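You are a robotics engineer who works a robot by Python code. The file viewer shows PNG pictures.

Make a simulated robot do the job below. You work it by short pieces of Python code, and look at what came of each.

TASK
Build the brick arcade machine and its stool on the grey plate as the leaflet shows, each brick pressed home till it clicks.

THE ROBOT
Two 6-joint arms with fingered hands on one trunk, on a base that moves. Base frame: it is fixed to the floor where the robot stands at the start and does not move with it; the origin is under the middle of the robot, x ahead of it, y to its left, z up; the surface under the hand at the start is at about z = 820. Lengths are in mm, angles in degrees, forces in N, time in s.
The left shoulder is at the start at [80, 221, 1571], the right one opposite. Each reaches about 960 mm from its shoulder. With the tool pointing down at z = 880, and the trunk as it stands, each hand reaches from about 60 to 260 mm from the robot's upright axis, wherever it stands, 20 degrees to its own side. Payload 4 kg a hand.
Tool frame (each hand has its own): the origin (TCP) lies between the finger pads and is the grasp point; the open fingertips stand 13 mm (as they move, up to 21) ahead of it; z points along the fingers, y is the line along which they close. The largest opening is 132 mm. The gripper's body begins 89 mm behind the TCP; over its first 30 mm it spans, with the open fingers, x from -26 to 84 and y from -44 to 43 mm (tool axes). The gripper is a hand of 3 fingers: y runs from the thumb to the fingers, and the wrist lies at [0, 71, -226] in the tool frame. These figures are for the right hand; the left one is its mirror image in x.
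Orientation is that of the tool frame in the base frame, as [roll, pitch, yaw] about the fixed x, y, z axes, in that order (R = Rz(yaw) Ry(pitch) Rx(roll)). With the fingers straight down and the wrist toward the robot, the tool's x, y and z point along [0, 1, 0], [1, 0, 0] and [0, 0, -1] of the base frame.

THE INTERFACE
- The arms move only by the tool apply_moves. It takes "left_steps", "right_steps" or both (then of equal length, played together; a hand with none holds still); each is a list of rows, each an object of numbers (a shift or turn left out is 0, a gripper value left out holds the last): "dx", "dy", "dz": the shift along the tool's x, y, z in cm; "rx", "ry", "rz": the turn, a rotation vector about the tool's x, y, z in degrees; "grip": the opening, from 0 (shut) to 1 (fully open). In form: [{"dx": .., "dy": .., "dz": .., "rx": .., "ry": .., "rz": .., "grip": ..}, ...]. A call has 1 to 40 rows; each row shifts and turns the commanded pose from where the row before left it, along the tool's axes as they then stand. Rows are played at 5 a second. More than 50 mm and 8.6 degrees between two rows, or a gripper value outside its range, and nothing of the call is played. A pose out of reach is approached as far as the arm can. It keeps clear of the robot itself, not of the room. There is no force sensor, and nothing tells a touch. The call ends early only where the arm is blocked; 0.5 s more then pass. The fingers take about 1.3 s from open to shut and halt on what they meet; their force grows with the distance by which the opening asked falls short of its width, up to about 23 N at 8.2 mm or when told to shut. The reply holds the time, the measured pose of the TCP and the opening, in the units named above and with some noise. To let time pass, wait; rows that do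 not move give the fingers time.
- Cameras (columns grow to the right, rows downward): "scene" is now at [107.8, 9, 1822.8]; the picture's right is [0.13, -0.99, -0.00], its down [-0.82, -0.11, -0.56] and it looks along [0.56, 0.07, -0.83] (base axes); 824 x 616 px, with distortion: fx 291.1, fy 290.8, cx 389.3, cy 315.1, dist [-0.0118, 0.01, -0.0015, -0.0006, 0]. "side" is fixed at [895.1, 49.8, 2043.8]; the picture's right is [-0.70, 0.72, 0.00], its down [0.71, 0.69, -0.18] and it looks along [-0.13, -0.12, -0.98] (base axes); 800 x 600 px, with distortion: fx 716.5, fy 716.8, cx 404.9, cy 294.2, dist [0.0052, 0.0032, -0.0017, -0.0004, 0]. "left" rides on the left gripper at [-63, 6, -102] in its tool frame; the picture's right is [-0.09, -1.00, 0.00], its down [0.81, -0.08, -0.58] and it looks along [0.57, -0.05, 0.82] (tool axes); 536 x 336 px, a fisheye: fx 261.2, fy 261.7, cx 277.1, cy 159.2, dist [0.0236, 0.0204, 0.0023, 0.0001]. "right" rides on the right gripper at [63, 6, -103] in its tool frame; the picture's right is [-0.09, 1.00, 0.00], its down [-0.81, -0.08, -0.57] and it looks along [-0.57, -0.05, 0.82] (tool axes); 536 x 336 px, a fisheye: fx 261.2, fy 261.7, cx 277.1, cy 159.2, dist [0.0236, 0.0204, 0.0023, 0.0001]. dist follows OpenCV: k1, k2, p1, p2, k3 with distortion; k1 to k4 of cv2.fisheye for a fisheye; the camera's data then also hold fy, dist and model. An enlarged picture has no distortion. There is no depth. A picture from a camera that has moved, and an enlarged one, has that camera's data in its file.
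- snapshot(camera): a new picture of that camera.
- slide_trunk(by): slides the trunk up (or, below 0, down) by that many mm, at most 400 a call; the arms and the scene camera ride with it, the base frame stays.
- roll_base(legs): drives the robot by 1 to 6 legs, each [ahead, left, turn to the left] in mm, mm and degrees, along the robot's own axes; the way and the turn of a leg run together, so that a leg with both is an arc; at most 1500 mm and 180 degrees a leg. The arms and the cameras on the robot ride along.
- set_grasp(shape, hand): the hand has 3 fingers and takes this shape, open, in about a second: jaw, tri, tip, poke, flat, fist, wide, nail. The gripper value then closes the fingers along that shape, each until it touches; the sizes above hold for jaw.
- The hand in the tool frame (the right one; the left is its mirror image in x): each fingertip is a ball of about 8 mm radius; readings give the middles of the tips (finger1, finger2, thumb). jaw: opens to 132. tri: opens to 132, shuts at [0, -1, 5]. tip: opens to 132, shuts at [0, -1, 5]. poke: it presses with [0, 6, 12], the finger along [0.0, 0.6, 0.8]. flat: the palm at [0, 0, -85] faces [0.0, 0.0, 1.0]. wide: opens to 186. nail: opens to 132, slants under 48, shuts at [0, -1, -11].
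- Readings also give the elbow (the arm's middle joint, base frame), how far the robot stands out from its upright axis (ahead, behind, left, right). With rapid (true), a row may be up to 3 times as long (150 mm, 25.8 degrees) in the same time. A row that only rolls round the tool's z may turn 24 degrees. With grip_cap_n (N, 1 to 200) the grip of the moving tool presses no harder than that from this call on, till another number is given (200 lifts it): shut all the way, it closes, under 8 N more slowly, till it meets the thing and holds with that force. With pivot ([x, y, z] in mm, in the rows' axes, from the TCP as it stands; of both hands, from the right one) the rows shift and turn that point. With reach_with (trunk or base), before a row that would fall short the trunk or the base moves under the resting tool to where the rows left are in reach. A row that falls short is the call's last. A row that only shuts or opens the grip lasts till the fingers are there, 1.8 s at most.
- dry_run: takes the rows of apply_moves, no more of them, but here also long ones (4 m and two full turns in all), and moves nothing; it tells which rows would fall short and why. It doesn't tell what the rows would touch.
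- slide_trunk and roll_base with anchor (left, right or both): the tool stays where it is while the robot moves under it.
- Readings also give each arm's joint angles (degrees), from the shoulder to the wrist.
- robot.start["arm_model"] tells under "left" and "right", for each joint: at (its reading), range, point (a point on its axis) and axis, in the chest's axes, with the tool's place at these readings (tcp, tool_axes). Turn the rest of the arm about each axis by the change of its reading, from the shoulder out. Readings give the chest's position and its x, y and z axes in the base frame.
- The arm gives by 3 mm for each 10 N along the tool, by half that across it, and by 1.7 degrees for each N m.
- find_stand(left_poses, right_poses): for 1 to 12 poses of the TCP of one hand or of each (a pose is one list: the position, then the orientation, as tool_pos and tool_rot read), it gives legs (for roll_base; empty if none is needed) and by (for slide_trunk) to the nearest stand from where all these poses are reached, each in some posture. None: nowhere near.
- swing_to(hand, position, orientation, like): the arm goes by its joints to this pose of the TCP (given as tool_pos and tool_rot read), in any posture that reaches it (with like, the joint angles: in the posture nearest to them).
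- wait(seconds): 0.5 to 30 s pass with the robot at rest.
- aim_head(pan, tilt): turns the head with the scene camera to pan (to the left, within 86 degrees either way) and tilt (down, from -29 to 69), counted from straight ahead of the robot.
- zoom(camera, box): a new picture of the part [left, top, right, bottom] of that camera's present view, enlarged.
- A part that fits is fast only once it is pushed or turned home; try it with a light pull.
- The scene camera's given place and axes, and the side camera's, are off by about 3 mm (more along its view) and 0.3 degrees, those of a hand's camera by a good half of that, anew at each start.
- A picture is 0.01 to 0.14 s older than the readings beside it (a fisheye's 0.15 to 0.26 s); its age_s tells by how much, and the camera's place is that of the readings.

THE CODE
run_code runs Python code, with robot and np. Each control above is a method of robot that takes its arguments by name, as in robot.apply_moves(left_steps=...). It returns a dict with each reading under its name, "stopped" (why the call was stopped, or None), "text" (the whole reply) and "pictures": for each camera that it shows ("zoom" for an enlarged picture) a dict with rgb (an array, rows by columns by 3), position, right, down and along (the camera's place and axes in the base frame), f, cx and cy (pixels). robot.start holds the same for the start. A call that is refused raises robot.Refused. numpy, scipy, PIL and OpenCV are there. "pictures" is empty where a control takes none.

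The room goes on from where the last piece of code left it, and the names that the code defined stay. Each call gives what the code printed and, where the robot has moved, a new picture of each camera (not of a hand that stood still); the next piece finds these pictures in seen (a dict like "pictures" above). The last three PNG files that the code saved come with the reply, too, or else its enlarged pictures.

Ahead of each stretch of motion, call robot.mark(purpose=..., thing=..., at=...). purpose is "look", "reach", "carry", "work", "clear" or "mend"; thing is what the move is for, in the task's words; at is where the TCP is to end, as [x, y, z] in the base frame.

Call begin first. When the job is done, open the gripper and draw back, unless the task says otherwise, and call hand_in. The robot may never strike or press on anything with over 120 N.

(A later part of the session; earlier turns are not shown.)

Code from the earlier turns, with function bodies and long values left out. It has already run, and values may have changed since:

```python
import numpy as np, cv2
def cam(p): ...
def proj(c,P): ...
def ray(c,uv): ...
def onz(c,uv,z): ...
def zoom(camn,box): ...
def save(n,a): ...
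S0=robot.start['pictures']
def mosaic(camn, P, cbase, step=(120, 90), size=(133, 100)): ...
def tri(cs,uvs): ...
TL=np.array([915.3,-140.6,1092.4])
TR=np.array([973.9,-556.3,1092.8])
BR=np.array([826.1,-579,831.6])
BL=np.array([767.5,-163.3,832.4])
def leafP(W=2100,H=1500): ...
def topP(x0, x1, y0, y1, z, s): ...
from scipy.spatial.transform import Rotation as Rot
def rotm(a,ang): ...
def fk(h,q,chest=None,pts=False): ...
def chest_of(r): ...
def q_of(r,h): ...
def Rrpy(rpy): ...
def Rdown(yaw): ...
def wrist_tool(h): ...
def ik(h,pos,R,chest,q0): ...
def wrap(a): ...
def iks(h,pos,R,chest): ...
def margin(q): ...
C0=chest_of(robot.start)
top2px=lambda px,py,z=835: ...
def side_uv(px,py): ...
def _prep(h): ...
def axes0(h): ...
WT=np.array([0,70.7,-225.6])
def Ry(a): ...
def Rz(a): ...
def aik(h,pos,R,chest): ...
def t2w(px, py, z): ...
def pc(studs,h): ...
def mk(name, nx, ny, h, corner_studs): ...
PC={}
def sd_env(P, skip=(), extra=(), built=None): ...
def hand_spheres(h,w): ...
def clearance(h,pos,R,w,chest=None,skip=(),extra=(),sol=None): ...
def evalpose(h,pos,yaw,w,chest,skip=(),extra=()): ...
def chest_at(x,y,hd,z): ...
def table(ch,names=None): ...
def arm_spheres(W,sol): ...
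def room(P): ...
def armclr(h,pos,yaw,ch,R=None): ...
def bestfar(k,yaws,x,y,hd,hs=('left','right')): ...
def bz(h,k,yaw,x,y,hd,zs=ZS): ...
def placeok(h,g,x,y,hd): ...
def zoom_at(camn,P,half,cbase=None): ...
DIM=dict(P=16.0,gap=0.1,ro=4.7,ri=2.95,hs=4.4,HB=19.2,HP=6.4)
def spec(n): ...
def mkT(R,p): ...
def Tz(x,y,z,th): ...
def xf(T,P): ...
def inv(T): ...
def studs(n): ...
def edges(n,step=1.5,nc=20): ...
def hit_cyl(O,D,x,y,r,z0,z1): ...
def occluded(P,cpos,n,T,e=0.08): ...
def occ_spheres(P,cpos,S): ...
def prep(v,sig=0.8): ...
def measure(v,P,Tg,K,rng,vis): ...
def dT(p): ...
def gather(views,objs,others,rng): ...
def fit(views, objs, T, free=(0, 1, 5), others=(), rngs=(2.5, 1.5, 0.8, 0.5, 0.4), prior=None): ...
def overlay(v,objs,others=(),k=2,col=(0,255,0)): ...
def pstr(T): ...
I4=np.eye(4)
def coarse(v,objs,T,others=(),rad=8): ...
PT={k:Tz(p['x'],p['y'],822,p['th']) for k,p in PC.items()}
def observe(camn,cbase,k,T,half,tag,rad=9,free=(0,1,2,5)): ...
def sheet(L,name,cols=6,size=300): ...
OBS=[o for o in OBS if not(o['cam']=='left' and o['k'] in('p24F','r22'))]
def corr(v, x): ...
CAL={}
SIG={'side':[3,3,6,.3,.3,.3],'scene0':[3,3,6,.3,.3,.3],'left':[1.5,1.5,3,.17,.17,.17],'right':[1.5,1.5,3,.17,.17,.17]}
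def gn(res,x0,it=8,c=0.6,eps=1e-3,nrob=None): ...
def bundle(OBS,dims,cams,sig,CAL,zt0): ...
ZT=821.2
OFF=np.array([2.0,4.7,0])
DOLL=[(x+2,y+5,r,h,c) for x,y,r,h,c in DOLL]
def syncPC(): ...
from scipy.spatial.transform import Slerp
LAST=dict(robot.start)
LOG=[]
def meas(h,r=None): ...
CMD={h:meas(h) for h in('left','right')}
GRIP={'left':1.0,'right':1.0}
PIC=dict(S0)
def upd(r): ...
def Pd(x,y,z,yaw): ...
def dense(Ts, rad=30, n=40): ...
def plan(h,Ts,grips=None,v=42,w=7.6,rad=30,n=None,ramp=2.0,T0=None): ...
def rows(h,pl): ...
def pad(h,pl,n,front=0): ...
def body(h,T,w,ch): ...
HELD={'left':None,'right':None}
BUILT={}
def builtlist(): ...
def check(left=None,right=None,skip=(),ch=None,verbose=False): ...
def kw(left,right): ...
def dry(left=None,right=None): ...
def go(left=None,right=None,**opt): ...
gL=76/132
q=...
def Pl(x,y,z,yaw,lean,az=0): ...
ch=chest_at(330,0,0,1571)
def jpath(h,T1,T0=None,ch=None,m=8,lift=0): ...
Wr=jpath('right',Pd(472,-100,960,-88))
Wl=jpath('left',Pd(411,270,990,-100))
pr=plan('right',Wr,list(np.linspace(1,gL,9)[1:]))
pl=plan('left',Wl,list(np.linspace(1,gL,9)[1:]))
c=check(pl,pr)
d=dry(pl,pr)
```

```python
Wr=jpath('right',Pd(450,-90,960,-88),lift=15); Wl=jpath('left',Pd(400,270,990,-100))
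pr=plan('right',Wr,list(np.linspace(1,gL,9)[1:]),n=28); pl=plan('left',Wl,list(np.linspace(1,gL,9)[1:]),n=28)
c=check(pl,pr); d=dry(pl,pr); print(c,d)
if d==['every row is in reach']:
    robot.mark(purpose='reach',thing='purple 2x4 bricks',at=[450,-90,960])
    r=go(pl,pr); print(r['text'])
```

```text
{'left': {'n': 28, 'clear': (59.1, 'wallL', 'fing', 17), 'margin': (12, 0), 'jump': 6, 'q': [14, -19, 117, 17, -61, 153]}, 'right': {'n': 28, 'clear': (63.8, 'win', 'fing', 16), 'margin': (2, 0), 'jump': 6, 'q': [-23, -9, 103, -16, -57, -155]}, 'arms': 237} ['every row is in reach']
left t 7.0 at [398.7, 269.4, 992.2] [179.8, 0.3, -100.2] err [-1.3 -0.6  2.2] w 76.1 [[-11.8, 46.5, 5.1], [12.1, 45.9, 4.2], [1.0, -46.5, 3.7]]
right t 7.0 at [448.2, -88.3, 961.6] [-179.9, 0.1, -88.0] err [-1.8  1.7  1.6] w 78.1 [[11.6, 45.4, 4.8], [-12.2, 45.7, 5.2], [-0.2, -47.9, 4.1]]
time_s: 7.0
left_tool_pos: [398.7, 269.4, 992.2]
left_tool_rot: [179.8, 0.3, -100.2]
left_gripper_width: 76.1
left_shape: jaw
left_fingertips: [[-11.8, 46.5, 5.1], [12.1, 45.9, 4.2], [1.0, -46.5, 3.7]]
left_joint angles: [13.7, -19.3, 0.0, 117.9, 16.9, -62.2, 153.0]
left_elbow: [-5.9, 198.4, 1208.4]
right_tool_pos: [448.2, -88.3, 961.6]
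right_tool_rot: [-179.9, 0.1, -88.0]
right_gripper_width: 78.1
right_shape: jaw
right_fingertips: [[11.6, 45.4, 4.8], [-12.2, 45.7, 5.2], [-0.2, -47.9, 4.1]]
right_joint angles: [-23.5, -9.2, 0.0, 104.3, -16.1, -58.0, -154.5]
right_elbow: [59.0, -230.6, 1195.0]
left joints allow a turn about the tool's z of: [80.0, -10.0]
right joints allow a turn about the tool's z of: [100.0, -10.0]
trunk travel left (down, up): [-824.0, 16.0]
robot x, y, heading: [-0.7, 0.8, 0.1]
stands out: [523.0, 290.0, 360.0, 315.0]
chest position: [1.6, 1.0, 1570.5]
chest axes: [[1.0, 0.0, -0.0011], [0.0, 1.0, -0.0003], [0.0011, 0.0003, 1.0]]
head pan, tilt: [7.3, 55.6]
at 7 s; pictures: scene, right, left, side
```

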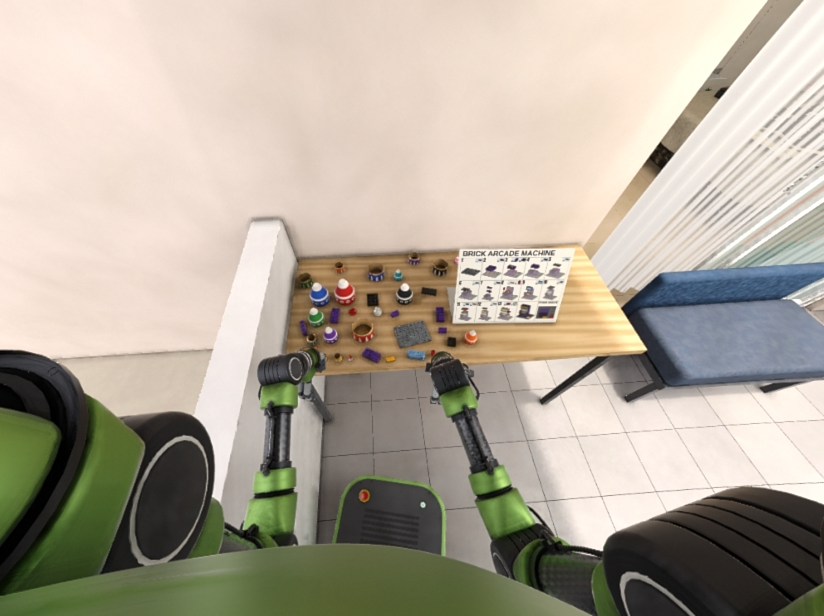

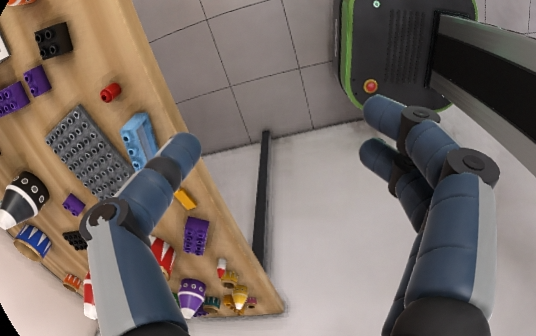

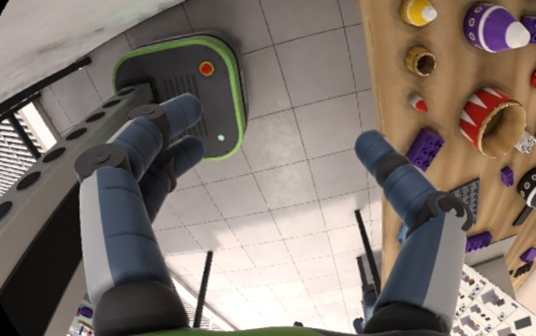

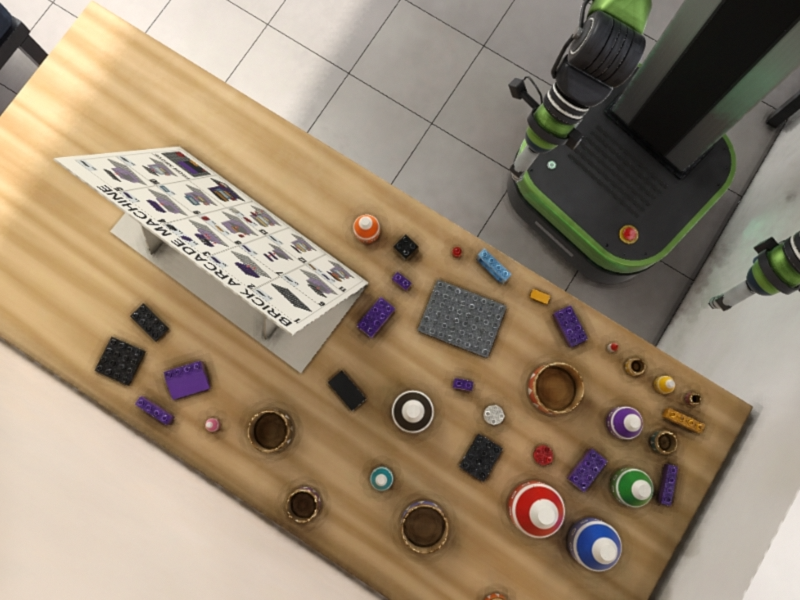

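```python
def calv(v,tag): return corr(v,CAL[tag]) if tag in CAL else v
def mosaic2(camn,P,cbase,tag,step=(120,90),size=(133,100)):
    cb=calv(cbase,tag); uv=proj(cb,P); H,W=cbase['rgb'].shape[:2]
    out=np.zeros(P.shape[:2]+(3,),np.float32); best=np.full(P.shape[:2],-1e9)
    u0,v0=np.clip(uv.reshape(-1,2).min(0)-6,0,None); u1,v1=np.minimum(uv.reshape(-1,2).max(0)+6,[W,H])
    nu=max(1,int(np.ceil((u1-u0-size[0])/step[0]))+1); nv=max(1,int(np.ceil((v1-v0-size[1])/step[1]))+1)
    for i in range(nu):
        for j in range(nv):
            a=min(u0+i*step[0],W-size[0]); b=min(v0+j*step[1],H-size[1])
            if not((uv[...,0]>a)&(uv[...,0]<a+size[0])&(uv[...,1]>b)&(uv[...,1]<b+size[1])).any(): continue
            z=calv(zoom(camn,[a,b,a+size[0],b+size[1]]),tag); q=proj(z,P).astype(np.float32); h,w=z['rgb'].shape[:2]
            sc=np.minimum(np.minimum(q[...,0],w-1-q[...,0]),np.minimum(q[...,1],h-1-q[...,1]))
            im=cv2.remap(z['rgb'],q[...,0],q[...,1],cv2.INTER_CUBIC); mm=(sc>best)&(sc>=0); out[mm]=im[mm]; best[mm]=sc[mm]
    return out.astype(np.uint8)
CS=seen['side']; SC1=seen['scene']
REF=mosaic2('side',topP(480,1250,-500,520,ZT+10,2),CS,'side'); save('ref.png',REF)
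cor=mosaic2('side',topP(500,910,130,520,ZT+20,3.5),CS,'side'); save('a.png',cor)
zc3=zoom('scene',[280,275,400,375]); save('b.png',zc3['rgb'])
zlf=zoom('scene',[445,240,585,335]); save('c.png',zlf['rgb'])
def camT(v): 
    R=np.stack([v['right'],v['down'],v['along']],1); U,_,Vt=np.linalg.svd(R); return mkT(U@Vt,v['position'])
MOUNTS={'left':[],'right':[]}
for h in MOUNTS:
    for rr,pp in((robot.start,S0[h]),(r,r['pictures'][h])):
        M=inv(meas(h,rr))@camT(pp); MOUNTS[h].append(M); print(h,pstr(M))
v=r['pictures']['right']; Tt=meas('right',r)
def intool(v,Tt,uv,x):
    Ti=inv(Tt); o=xf(Ti,v['position']); d=ray(v,uv)@Ti[:3,:3].T; return (o+d*((x-o[0])/d[:,0])[:,None]).round(1)
print('thumb',intool(v,Tt,[(185,149),(170,168),(150,190),(120,215),(125,260),(150,325)],0))
print('thumb outer',intool(v,Tt,[(172,138),(135,175),(85,212),(92,280),(102,325)],0),'inner',intool(v,Tt,[(198,160),(178,188),(152,228),(172,280),(188,325)],0))
print('finger outer',intool(v,Tt,[(378,96),(435,112),(497,165),(496,240),(490,310)],12),'inner',intool(v,Tt,[(366,118),(400,150),(436,190),(422,250),(412,305)],12))
```

```text
Traceback (most recent call last):
  File "code26", line 25, in <module>
    for rr,pp in((robot.start,S0[h]),(r,r['pictures'][h])):
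                                        ~~~~~~~~~~~~~^^^
KeyError: 'left'
at 7 s; pictures: a.png, b.png, c.png
```

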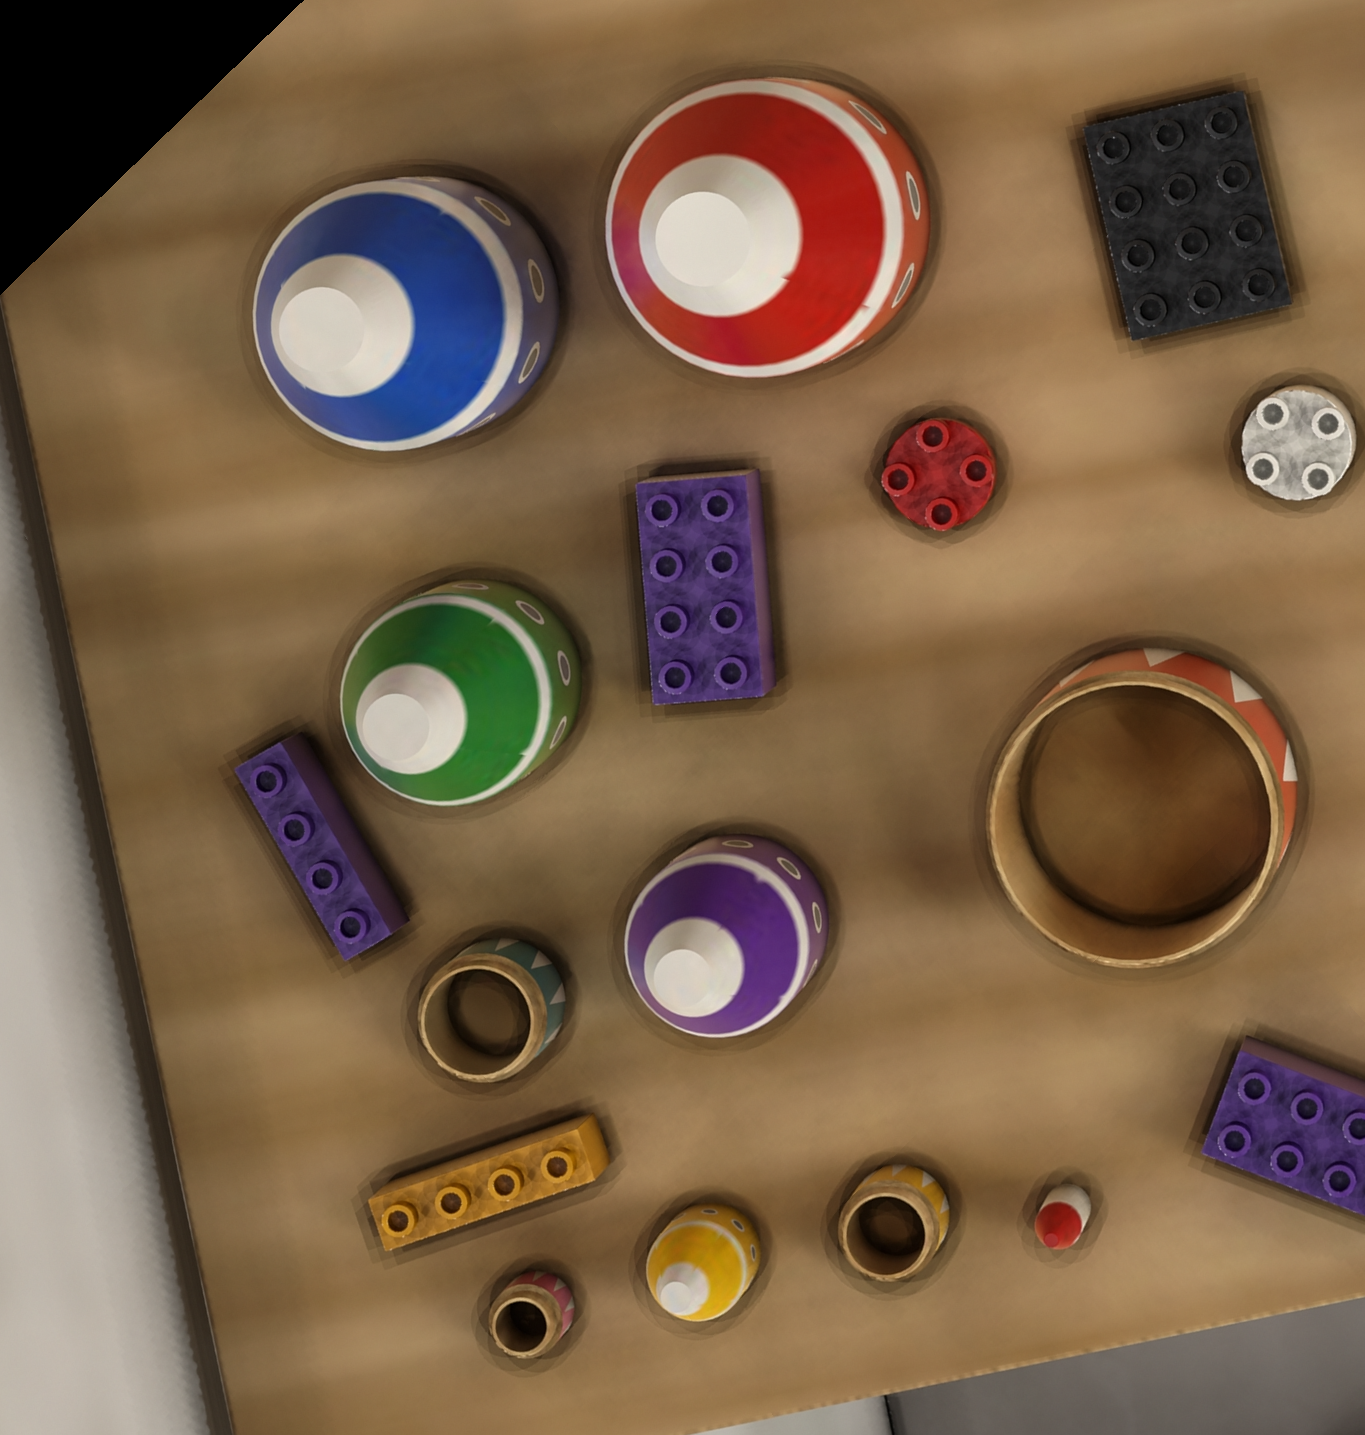

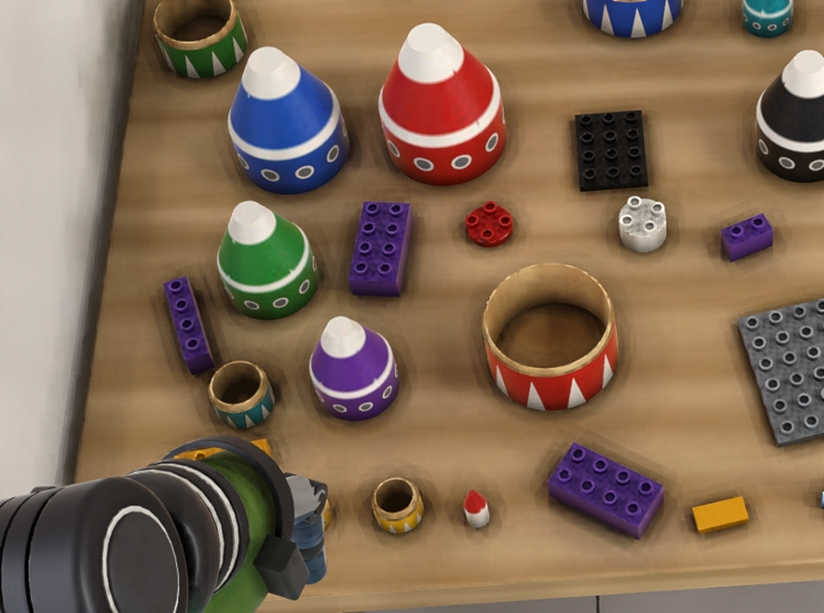

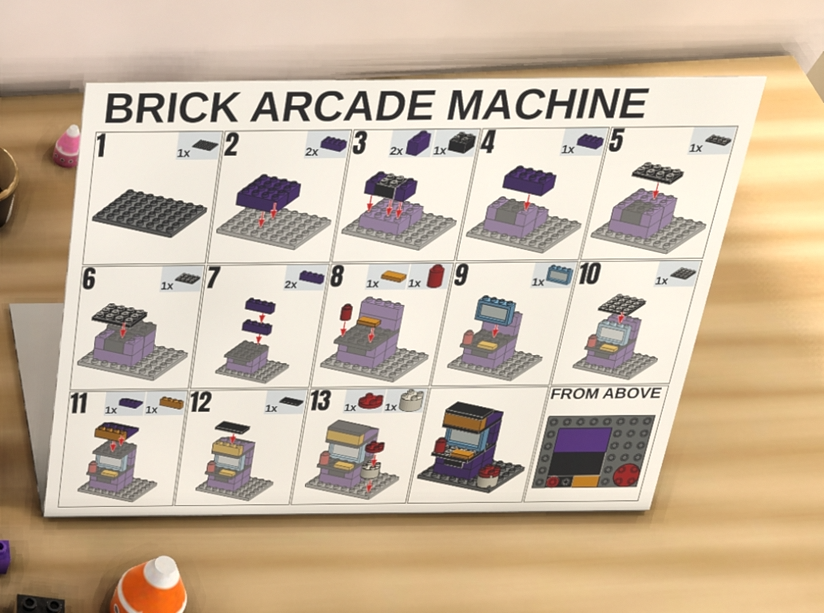

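```python
def snap(c): return robot.snapshot(camera=c)['pictures'][c]
MOUNTS={'left':[],'right':[]}
for h in MOUNTS:
    for rr,pp in((robot.start,S0[h]),(r,snap(h))):
        M=inv(meas(h,rr))@camT(pp); MOUNTS[h].append(M); print(h,pstr(M))
v=snap('right'); Tt=meas('right',r)
def intool(v,Tt,uv,x):
    Ti=inv(Tt); o=xf(Ti,v['position']); d=ray(v,uv)@Ti[:3,:3].T; return (o+d*((x-o[0])/d[:,0])[:,None]).round(1)[:,1:].tolist()
print('thumb',intool(v,Tt,[(185,149),(170,168),(150,190),(120,215),(125,260),(150,325)],0))
print('thumb outer',intool(v,Tt,[(172,138),(135,175),(85,212),(92,280),(102,325)],0),'inner',intool(v,Tt,[(198,160),(178,188),(152,228),(172,280),(188,325)],0))
print('finger outer',intool(v,Tt,[(378,96),(435,112),(497,165),(496,240),(490,310)],12),'inner',intool(v,Tt,[(366,118),(400,150),(436,190),(422,250),(412,305)],12))
c2w=lambda px,py,z:(lambda P,c:c['position']+(P-c['position'])*(z-c['position'][2])/(P-c['position'])[2])(np.array([910-py/3.5,520-px/3.5,ZT+20]),calv(CS,'side'))
a=c2w(398,1221,ZT+23.5); b=c2w(557,1167,ZT+23.5); PT['o14']=Tz(*((a+b)/2)[:2],ZT,np.degrees(np.arctan2(b[1]-a[1],b[0]-a[0])))
for k in('o14','r22','p24F'):
    T=PT[k].copy(); T[:3,3]-=OFF; o=observe('side',CS,k,T,66,'side',rad=5); OBS.append(o); print(k,pstr(o['T']),o['inf'])
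for k in('plate','p24R','p24F','p24L','p14L','r22','k34','win','ktile'):
    T=PT[k].copy(); T[:3,3]+=[3,-3,0]; o=observe('scene',SC1,k,T,68,'scene1',rad=9); OBS.append(o); print(k,pstr(o['T']),o['inf']['med'],o['s'])
SIG['scene1']=SIG['scene0']
zt,L=bundle(OBS,[],['side','scene0','left','scene1'],SIG,CAL,822); print(zt,{k:v.round(2) for k,v in CAL.items()},max(l[2] for l in L))
syncPC()
# dolls by triangulating their tops
cs_=calv(CS,'side'); zc=calv(zc3,'scene1')
for nm,a,b in[('red',(429,39),(703,239)),('blue',(268,62),(321,330)),('green',(249,214),(394,726)),('purple',(342,330),(680,977)),('tealcup',(239,385),(476,1017)),('redcup',(549,319),(1135,819)),('ycup',(396,496),(886,1230)),('tiny',(476,493),(1053,1239))]:
    P,e=tri([zc,cs_],[a,proj(cs_,np.array([910-b[1]/3.5,520-b[0]/3.5,ZT+20]))]); print(nm,P.round(1),round(P[2]-ZT,1),np.round(e[0],1))
save('a.png',np.zeros((8,8,3)))
```

```text
left [-62.36 6.47 -102.95 | -35.14 0.02 -95.20]
left [-65.15 6.60 -101.74 | -35.26 0.09 -95.23]
right [64.30 6.72 -102.51 | -35.07 0.00 95.26]
right [63.95 5.96 -103.02 | -35.01 -0.02 95.31]
thumb [[-46.7, 3.8], [-49.6, -11.8], [-54.1, -26.9], [-62.5, -41.5], [-50.1, -62.3], [-33.5, -82.7]]
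thumb outer [[-59.0, 17.1], [-67.5, -15.4], [-83.4, -40.0], [-60.0, -71.3], [-49.0, -85.2]] inner [[-36.7, -7.1], [-40.7, -26.5], [-44.6, -48.0], [-30.6, -68.2], [-22.7, -81.5]]
finger outer [[55.1, 22.9], [78.0, 1.1], [81.8, -42.9], [58.5, -72.8], [46.1, -89.7]] inner [[40.6, -2.0], [46.0, -28.6], [49.5, -51.2], [36.0, -71.0], [28.8, -84.0]]
o14 [566.92 378.97 819.49 | 0.00 0.00 -71.08] {'n': 361, 'nvis': 361, 'med': 0.01, 'sd': [0.84, 0.41, 2.42, 0.12]}
r22 [771.10 249.72 819.85 | 0.00 0.00 -38.65] {'n': 239, 'nvis': 240, 'med': 0.01, 'sd': [0.82, 0.3, 4.46, 0.39]}
p24F [582.45 136.88 825.41 | 0.00 0.00 -110.82] {'n': 552, 'nvis': 552, 'med': 0.06, 'sd': [0.06, 0.53, 1.97, 0.11]}
plate [698.95 -3.94 827.50 | 0.00 0.00 -67.44] 0.18 7.391647963454151
p24R [806.07 -111.05 821.05 | 0.00 0.00 4.60] 0.0 7.464640571831555
p24F [585.88 138.83 820.98 | 0.00 0.00 -110.90] 0.0 7.362540157490307
p24L [744.91 318.31 820.87 | 0.00 0.00 4.49] 0.01 7.361899791442823
p14L [669.40 429.05 821.68 | 0.00 0.00 29.53] 0.01 7.581150197525151
r22 [777.79 251.41 819.56 | 0.00 0.00 -38.43] 0.01 7.616599132412413
k34 [852.27 179.01 820.90 | 0.00 0.00 12.86] 0.02 6.981500338037712
win [599.46 -26.10 827.59 | 0.00 0.00 -90.65] 0.07 7.25736840605431
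ktile [929.04 -59.90 821.36 | 0.00 0.00 -94.83] 0.0 7.718629569037222
820.8679855859305 {'side': array([ 0.41,  0.92,  1.29, -0.17,  0.09,  0.05]), 'scene0': array([-0.94,  1.8 ,  4.77, -0.04, -0.16, -0.01]), 'left': array([-2.13, -0.38, -4.06,  0.  ,  0.05,  0.1 ]), 'scene1': array([-0.72,  0.68,  4.79, -0.1 , -0.17, -0.03])} 0.42
red [845.7 299.  927.9] 106.7 0.8
blue [820.9 403.3 918. ] 96.8 0.9
green [712.1 389.3 899.6] 78.4 0.7
purple [641.6 313.5 889.1] 67.9 1.2
tealcup [620.1 382.5 843.3] 22.1 0.9
redcup [680.3 192.8 864.8] 43.6 0.1
ycup [558.4 266.7 840.6] 19.4 0.2
tiny [560.  216.5 854.8] 33.6 0.8
at 7 s; pictures: a.png
```

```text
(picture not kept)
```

```python
ZT=821.0
for k in PT: PT[k][2,3]=ZT
syncPC()
DOLL=[(873,49,34,98,1),(985,87,19,60,1),(705,-224,25,66,1),(1118,-173,12,43,1),(821,403,37.5,97,1),(845.7,299,42,107,1),(712,389,30.5,78,1),(641.6,313.5,26.5,68,1),(560,216.5,7,34,1),
(680,193,42,44,0),(620,382.5,18.5,23,0),(990,185,39,42,0),(1100,24,27,34,0),(1056,-98,35,38,0),(558.4,266.7,14,20,0),(549,321,15,45,1),(533,370,10.5,18,0)]
def hand_spheres(h,w):
    S=[]; y=w/2+8; L=16+max(0,(78-w))*0.12
    for (yy,zz,r) in [(y,5,8),(y+0.25*L,-7,9),(y+0.55*L,-21,10),(y+0.8*L,-33,11.5),(y+L+2,-44,14),((y+L+33)/2,-65,13)]:
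        S+=[(12,yy,zz,r),(-12,yy,zz,r),(0,-yy,zz,r+0.5)]
    for yy in(-18,0,18):
        for zz in(-112,-135): S.append((0,yy,zz,30))
    m=1 if h=='right' else -1
    S+=[(m*70,7,-112,18),(m*48,6,-120,12)]
    for t in(0.15,0.4,0.65): S.append((0,71*t,-141-85*t,42))
    return np.array(S,float)
def base_T(r): x,y,hd=r['robot x, y, heading']; return Tz(x,y,0,hd)
def roll(legs,**o):
    B0=base_T(LAST); r=upd(robot.roll_base(legs=legs,**o))
    if not o.get('anchor'):
        for h in CMD: CMD[h]=base_T(r)@inv(B0)@CMD[h]
    print(r['robot x, y, heading'],r['time_s'])
    for h in CMD: print(h,r[h+'_tool_pos'],r[h+'_tool_rot'],'cmd',pstr(CMD[h]))
    return r
robot.mark(purpose='reach',thing='purple 2x4 brick',at=[780,-90,960])
r=roll([[330,0,0]]); print(r['text'])
```

```text
[331.9, -0.2, 0.3] 9.6
left [724.6, 270.0, 992.0] [180.0, 0.2, -100.1] cmd [731.66 270.40 990.00 | 180.00 0.00 -99.80]
right [774.1, -88.4, 962.4] [-179.8, 0.0, -87.8] cmd [782.91 -89.43 960.00 | 180.00 0.00 -87.80]
time_s: 9.6
left_tool_pos: [724.6, 270.0, 992.0]
left_tool_rot: [180.0, 0.2, -100.1]
left_gripper_width: 76.1
left_shape: jaw
left_fingertips: [[-11.8, 46.5, 5.1], [12.1, 45.9, 4.2], [1.0, -46.5, 3.7]]
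left_joint angles: [13.6, -19.5, 0.0, 118.1, 16.9, -62.2, 153.1]
left_elbow: [323.5, 200.6, 1206.8]
right_tool_pos: [774.1, -88.4, 962.4]
right_tool_rot: [-179.8, 0.0, -87.8]
right_gripper_width: 78.1
right_shape: jaw
right_fingertips: [[11.6, 45.4, 4.8], [-12.2, 45.7, 5.2], [-0.2, -47.9, 4.1]]
right_joint angles: [-23.5, -9.4, 0.0, 104.5, -16.2, -58.0, -154.4]
right_elbow: [388.6, -227.3, 1196.0]
trunk travel left (down, up): [-824.0, 16.0]
robot x, y, heading: [331.9, -0.2, 0.3]
stands out: [520.0, 290.0, 359.0, 315.0]
chest position: [327.9, 0.7, 1571.2]
chest axes: [[1.0, 0.0029, 0.001], [-0.0029, 1.0, -0.0002], [-0.001, 0.0002, 1.0]]
head pan, tilt: [7.3, 55.6]
at 10 s; pictures: scene, right, left, side
```

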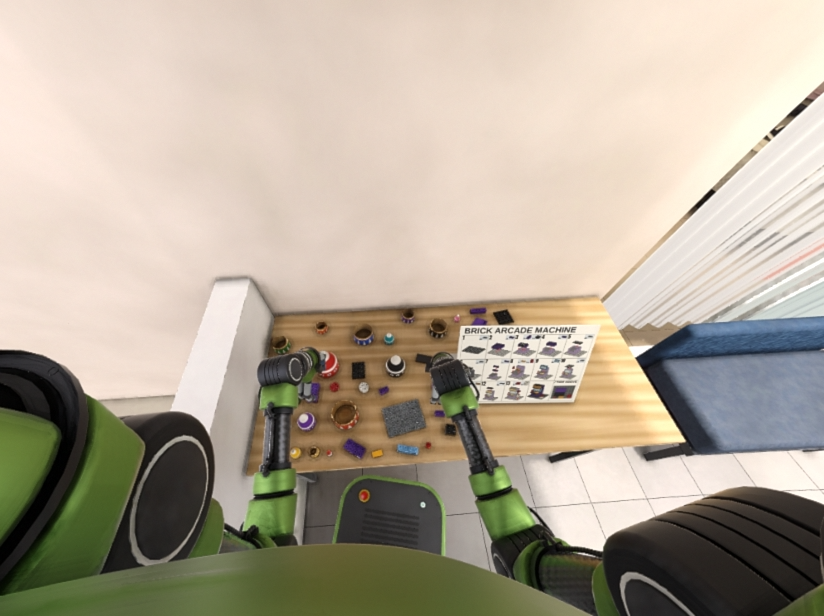

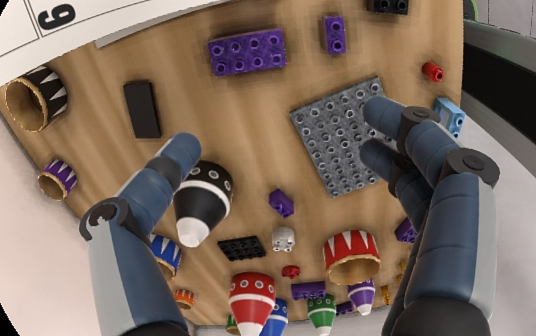

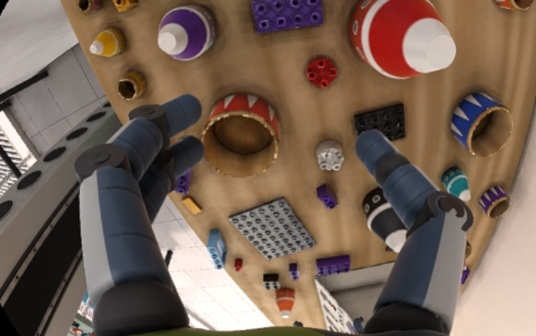

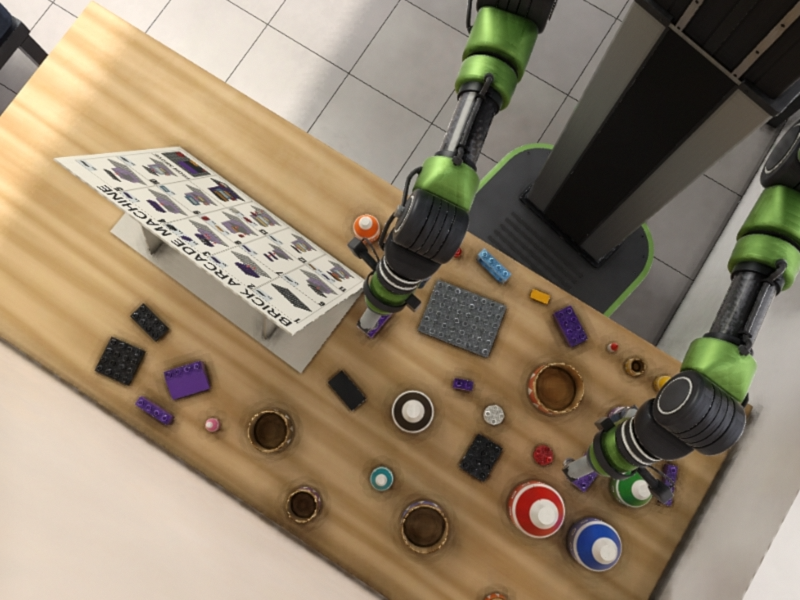

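```python
for h in('left','right'): print(h,'seen',seen[h]['position'],'snap',snap(h)['position'])
r=upd(robot.wait(seconds=0.5)); print(r['time_s'],r['chest position'],r['robot x, y, heading'])
for h in MOUNTS:
    v=snap(h); M=inv(meas(h,r))@camT(v); MOUNTS[h].append(M); print(h,r[h+'_tool_pos'],r[h+'_tool_rot'],v['position'],pstr(M),r[h+'_fingertips'])
print(robot.dry_run(left_steps=[dict(dz=0)],right_steps=[dict(dz=0)])['text'])
def hocc(hs=('left','right'),grow=1.5):
    L=[]
    for h in hs:
        P,rr,lab,q=body(h,meas(h),LAST[h+'_gripper_width'],chest_of(LAST)); m=np.array([l!='cam' for l in lab]); S=np.c_[P,rr+grow]
        F=S[:18].reshape(6,3,4); L+=[S[m],((F[1:]+F[:-1])/2).reshape(-1,4)]
    return np.vstack(L)
def observe(camn,cbase,k,T,half,tag,rad=9,free=(0,1,2,5),occ=None):
    v=zoom_at(camn,xf(T,[0,0,spec(k)[2]/2]),half,cbase); v['occ']=occ; T1,s=coarse(v,[(k,I4)],T,rad=rad)
    T1,inf=fit([v],[(k,I4)],T1,free=(0,1,5),rngs=(2,1.5,1)); T1,inf=fit([v],[(k,I4)],T1,free=free,rngs=(1,0.7,0.5,0.4),prior=[5,5,5,1,1,5])
    m=gather([v],[(k,T1)],(),0.4)[0]
    return dict(cam=tag,k=k,v=v,T=T1,m=m,inf=inf,s=s)
NEW=[]; oc=hocc()
v=snap('right')
for k,half in(('p24R',50),('p12R',44),('plate',60),('p12L',44),('ktile',44),('k34',44)): NEW.append(observe('right',v,k,PT[k],half,'right',occ=oc))
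v=snap('left')
for k,half in(('plate',50),('r22',44),('w22',44),('p12L',44),('p24R',44),('k22',44)): NEW.append(observe('left',v,k,PT[k],half,'left',occ=oc))
for o in NEW: print(o['cam'],o['k'],pstr(o['T']),(o['T'][:3,3]-PT[o['k']][:3,3]).round(1),o['inf']['n'],o['inf']['med'],round(o['s'],1))
sheet(NEW,'a.png',cols=4,size=450)
```

```text
left seen [ 729.6  333.9 1096.6] snap [ 729.6  333.9 1096.6]
right seen [ 770.1 -151.2 1065.5] snap [ 770.1 -151.2 1065.5]
10.1 [331.7, 1.0, 1571.6] [332.3, -0.2, 0.3]
left [726.8, 269.7, 992.6] [179.9, 0.1, -100.1] [ 733.6  333.9 1094.7] [-64.58 4.74 -101.98 | -34.95 -0.16 -95.27] [[-11.8, 46.5, 5.1], [12.1, 45.9, 4.2], [1.0, -46.5, 3.7]]
right [777.9, -88.2, 961.0] [-179.9, 0.0, -87.9] [ 774.8 -150.3 1063.6] [61.94 5.19 -102.61 | -35.16 0.02 95.28] [[11.6, 45.4, 4.8], [-12.2, 45.7, 5.2], [-0.2, -47.9, 4.1]]
every row is in reach
left fingertips at the last pose, as now bent (base frame): [[684.0, 291.0, 987.0], [680.0, 267.0, 987.0], [773.0, 263.0, 988.0]]
right fingertips at the last pose, as now bent (base frame): [[731.0, -102.0, 957.0], [730.0, -78.0, 957.0], [825.0, -86.0, 958.0]]
right p24R [801.21 -104.55 823.13 | 0.00 0.00 4.94] [-0.9  1.4  2.1] 522 0.04 8.0
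right p12R [725.87 -116.79 822.02 | 0.00 0.00 -84.56] [-1.   1.4  1. ] 215 0.0 7.8
right plate [698.70 1.13 822.82 | 0.00 0.00 -67.23] [-1.2  1.   1.8] 1347 0.07 7.8
right p12L [780.37 82.42 820.54 | 0.00 0.00 -56.54] [-1.2  3.8 -0.5] 212 0.01 7.2
right ktile [923.34 -53.41 823.20 | 0.00 0.00 -94.81] [-1.5  1.8  2.2] 195 0.02 6.7
right k34 [846.36 184.71 822.54 | 0.00 0.00 13.18] [-1.4  2.2  1.5] 653 0.04 7.7
left plate [700.26 -1.34 816.73 | 0.00 0.00 -67.24] [ 0.4 -1.5 -4.3] 2338 0.25 7.4
left r22 [773.67 253.25 817.10 | 0.00 0.00 -38.60] [ 0.5 -0.8 -3.9] 235 0.02 7.6
left w22 [783.32 148.25 816.40 | 0.00 0.00 -100.13] [ 0.7 -1.5 -4.6] 234 0.03 7.6
left p12L [782.76 74.80 814.20 | 0.00 0.00 -56.63] [ 1.2 -3.8 -6.8] 209 0.05 7.3
left p24R [803.07 -108.78 815.59 | 0.00 0.00 4.88] [ 1.  -2.8 -5.4] 504 0.11 7.7
left k22 [679.06 -159.95 814.79 | 0.00 0.00 -90.84] [ 0.2 -5.1 -6.2] 309 0.08 7.5
at 10 s; pictures: scene, right, left, side, a.png
```

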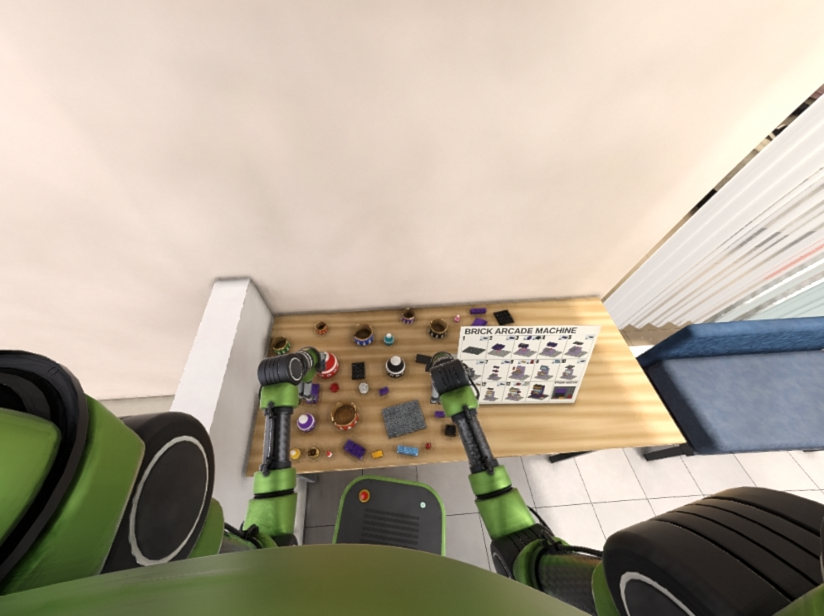

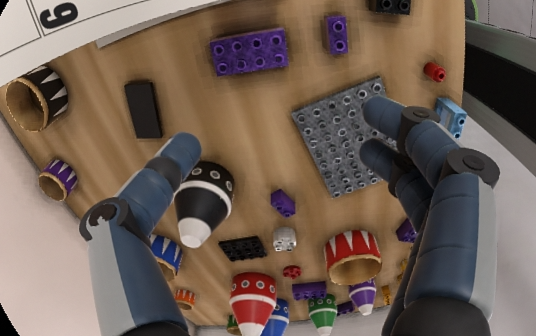

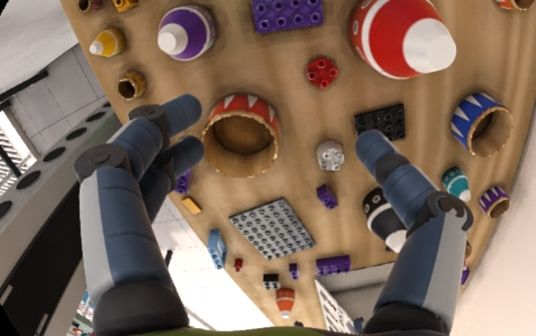

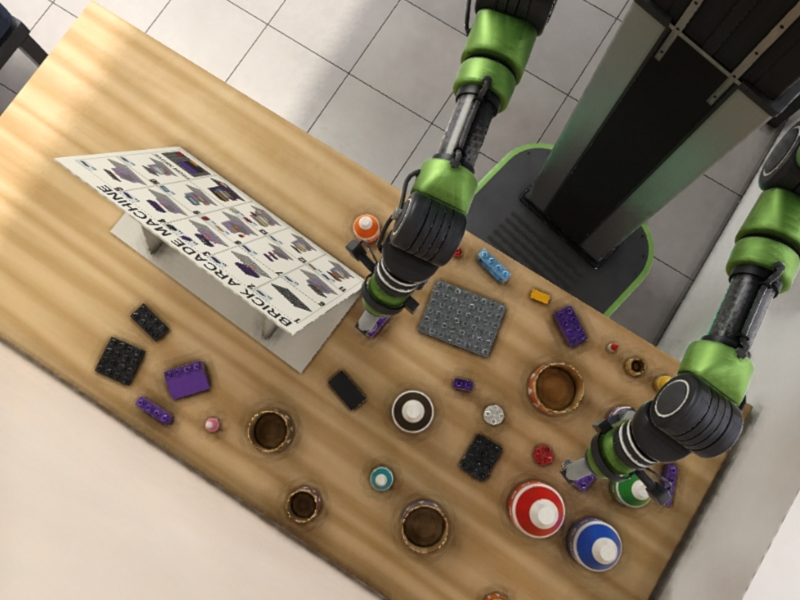

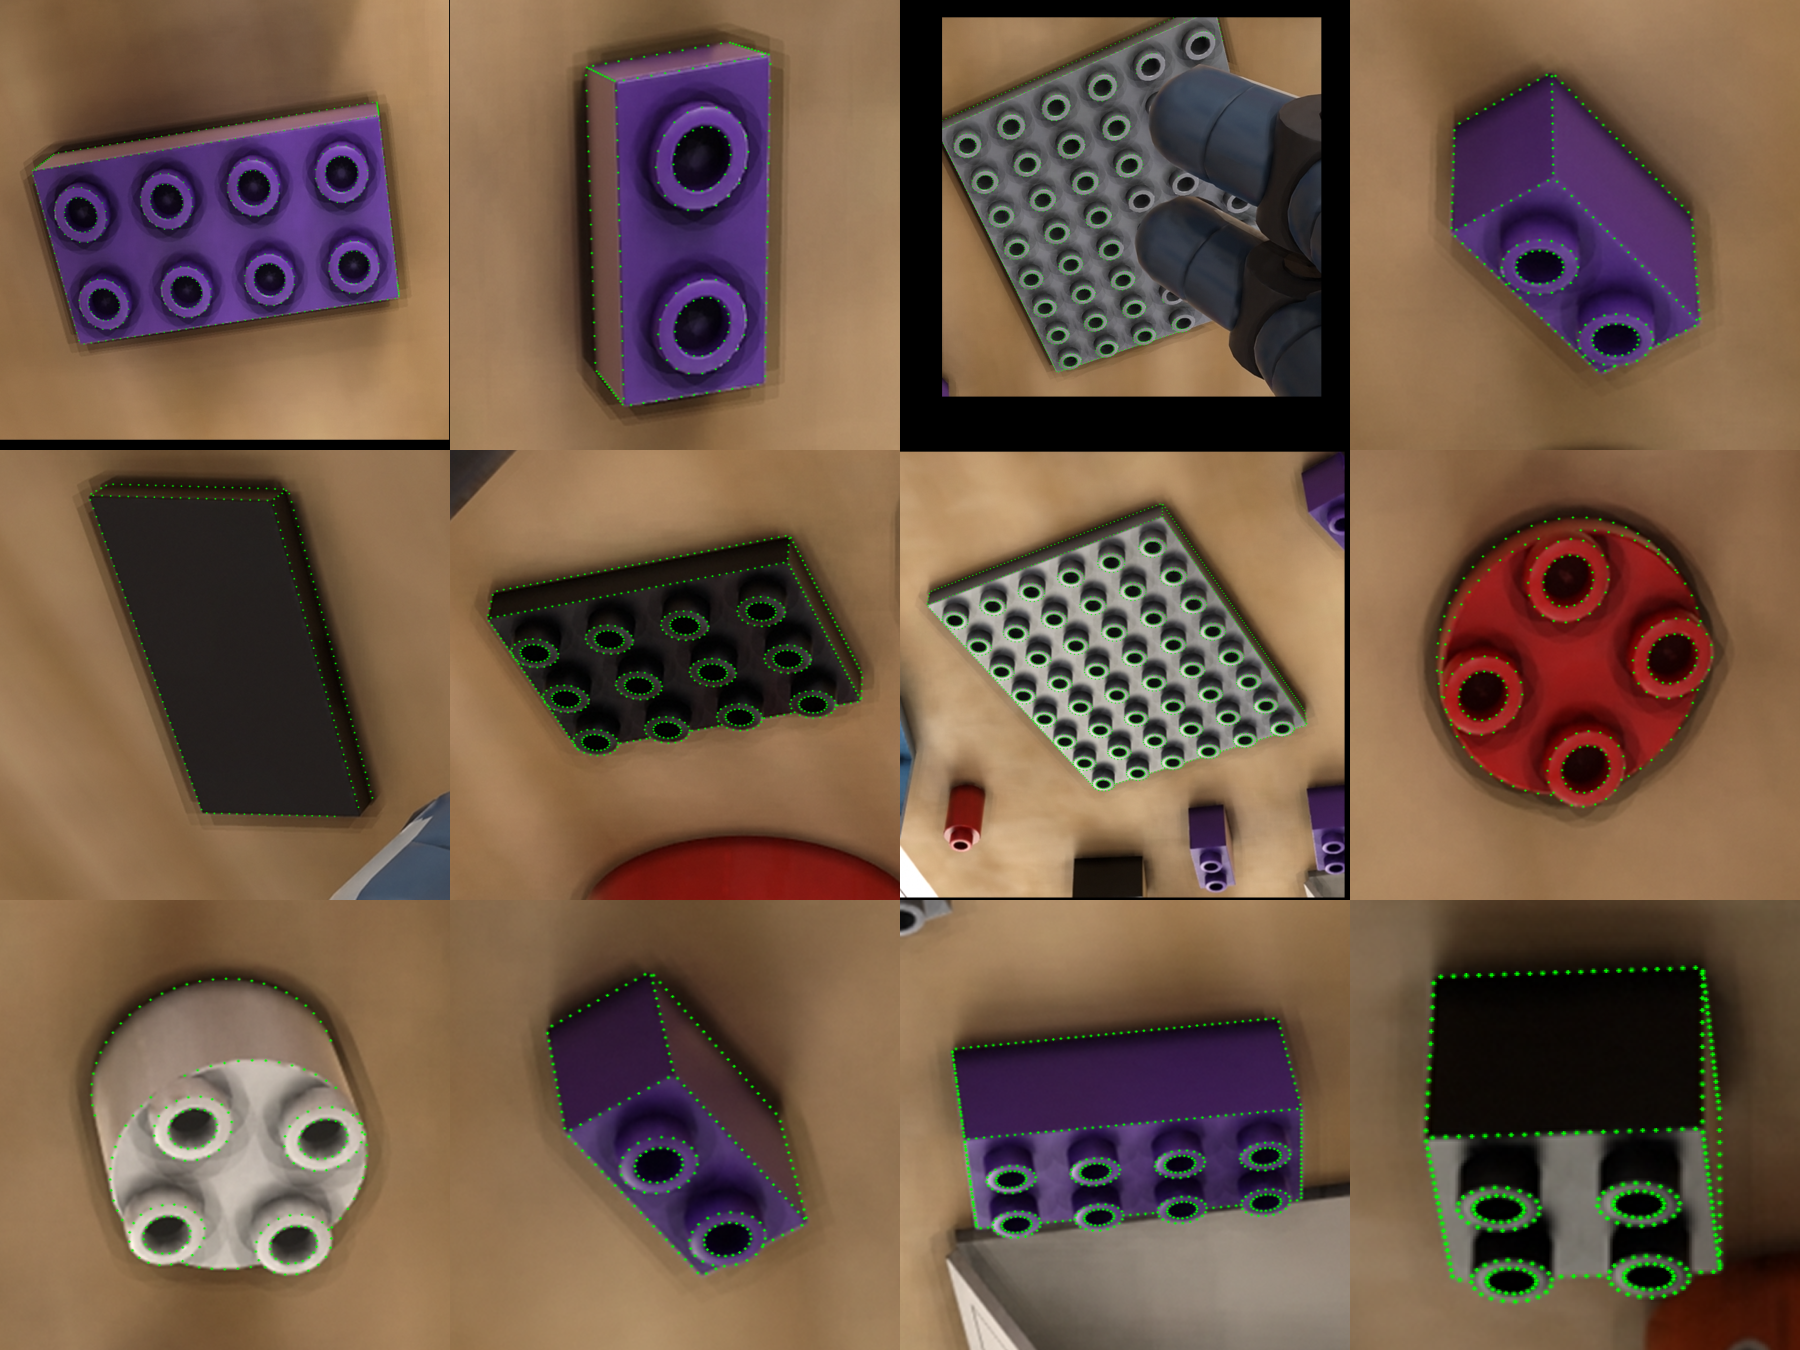

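```python
OBS+=NEW
for o in OBS:
    if o['cam']=='left' and not any(o is n for n in NEW): o['cam']='left0'
SIG['left0']=[3,3,3,.6,.6,.6]; SIG['left']=[1.5,1.5,3,.17,.17,.17]; CAL['left0']=CAL['left']
CAMS=['side','scene0','left0','scene1','left','right']
zt,L=bundle(OBS,['gap','ro','ri','hs','HB','HP','HBASE'],CAMS,SIG,CAL,821)
print(zt,L[-12:],{k:round(float(v),2) for k,v in DIM.items()},{k:v.round(2) for k,v in CAL.items()})
for k in('plate','p24R','p24L'): print(k,pstr(PT[k]))
```

```text
821.9965663124339 [('rig', 'p24R', 0.3), ('rig', 'p12R', 0.34), ('rig', 'plate', 0.16), ('rig', 'p12L', 0.26), ('rig', 'ktile', 0.66), ('rig', 'k34', 0.2), ('lef', 'plate', 0.24), ('lef', 'r22', 0.31), ('lef', 'w22', 0.26), ('lef', 'p12L', 0.25), ('lef', 'p24R', 0.34), ('lef', 'k22', 0.37)] {'P': 16.0, 'gap': 0.24, 'ro': 4.65, 'ri': 2.87, 'hs': 4.18, 'HB': 18.84, 'HP': 6.04, 'HBASE': 5.92} {'side': array([-0.01,  2.41,  1.21, -0.13,  0.14,  0.01]), 'scene0': array([-1.09,  2.29,  4.94,  0.  , -0.19, -0.03]), 'left': array([-1.25,  0.26, -3.72, -0.13,  0.14,  0.12]), 'scene1': array([-0.73,  1.21,  4.95, -0.05, -0.2 , -0.03]), 'left0': array([-2.41, -0.06, -3.9 , -0.08,  0.04,  0.08]), 'right': array([-1.07, -0.96,  0.9 ,  0.04, -0.05,  0.12])}
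plate [699.96 0.89 822.00 | 0.00 0.00 -67.36]
p24R [802.24 -105.04 822.00 | 0.00 0.00 4.78]
p24L [741.19 321.44 822.00 | 0.00 0.00 4.57]
at 10 s; pictures: none, as the robot has not moved
```

```python
ZT=822.0; syncPC()
MOUNT={'right':mkT(Rrpy([-35.1,0,95.27]),[63.2,6,-102.5]),'left':mkT(Rrpy([-35.1,0,-95.25]),[-63.2,6,-102.5])}
def tool(h,v=None): return camT(v if v is not None else snap(h))@inv(MOUNT[h])
def sync(*hs):
    for h in hs or('left','right'): CMD[h]=tool(h)
def yaw_of(T): return float(np.degrees(np.arctan2(T[1,0],T[0,0])))
def up(T,dz): T=T.copy(); T[2,3]+=dz; return T
def grasp_pose(k,off,hz,dx=0,dy=0):
    # off: tool yaw minus brick yaw; hz: height of the tips' middles over the brick's bottom
    T=PT[k]; G=Pd(T[0,3],T[1,3],T[2,3]+hz+4.6,yaw_of(T)+off); G[:3,3]+=G[:3,:3]@[dx,dy+0.6,0]; return G
def run(left=None,right=None,skip=(),minclear=2,**opt):
    c=check(left,right,skip=skip); d=dry(left,right); print(c, '' if d==['every row is in reach'] else d)
    if d!=['every row is in reach'] or min(c[h]['clear'][0] for h in c if h!='arms')<minclear or c['arms']<10: raise RuntimeError('not played')
    return go(left,right,**opt)
sync(); print(pstr(CMD['right']),pstr(CMD['left']))
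G=grasp_pose('p24R',-90,14)
print(check(right=[(G,gL)],skip=('p24R',)))
robot.mark(purpose='reach',thing='purple 2x4 brick',at=G[:3,3].round().tolist())
run(right=plan('right',[up(G,70),up(G,30)],rad=40,v=35),skip=('p24R',))
print(pstr(tool('right')),pstr(CMD['right']))
```

```text
[778.63 -86.81 961.17 | -179.92 0.06 -87.91] [728.05 271.13 991.91 | 179.73 0.24 -100.08]
{'right': {'n': 1, 'clear': (8.5, 'p12R', 'fing', 0), 'margin': (15, 0), 'jump': 0, 'q': [-18, -2, 76, -15, -36, -157]}, 'arms': 281}
{'right': {'n': 5, 'clear': (20.1, 'leaf', 'palm', 4), 'margin': (12, 2), 'jump': 7, 'q': [-18, -4, 83, -14, -41, -159]}, 'arms': 239} 
right t 11.7 at [800.0, -107.1, 869.3] [179.7, 0.0, -85.2] err [-1.6 -2.  -1.3] w 78.1 [[11.6, 45.4, 4.8], [-12.2, 45.7, 5.2], [-0.2, -47.9, 4.1]]
[800.45 -104.90 869.51 | 179.86 0.02 -85.21] [801.64 -105.09 870.60 | -180.00 0.00 -85.22]
at 12 s; pictures: scene, right, side
```

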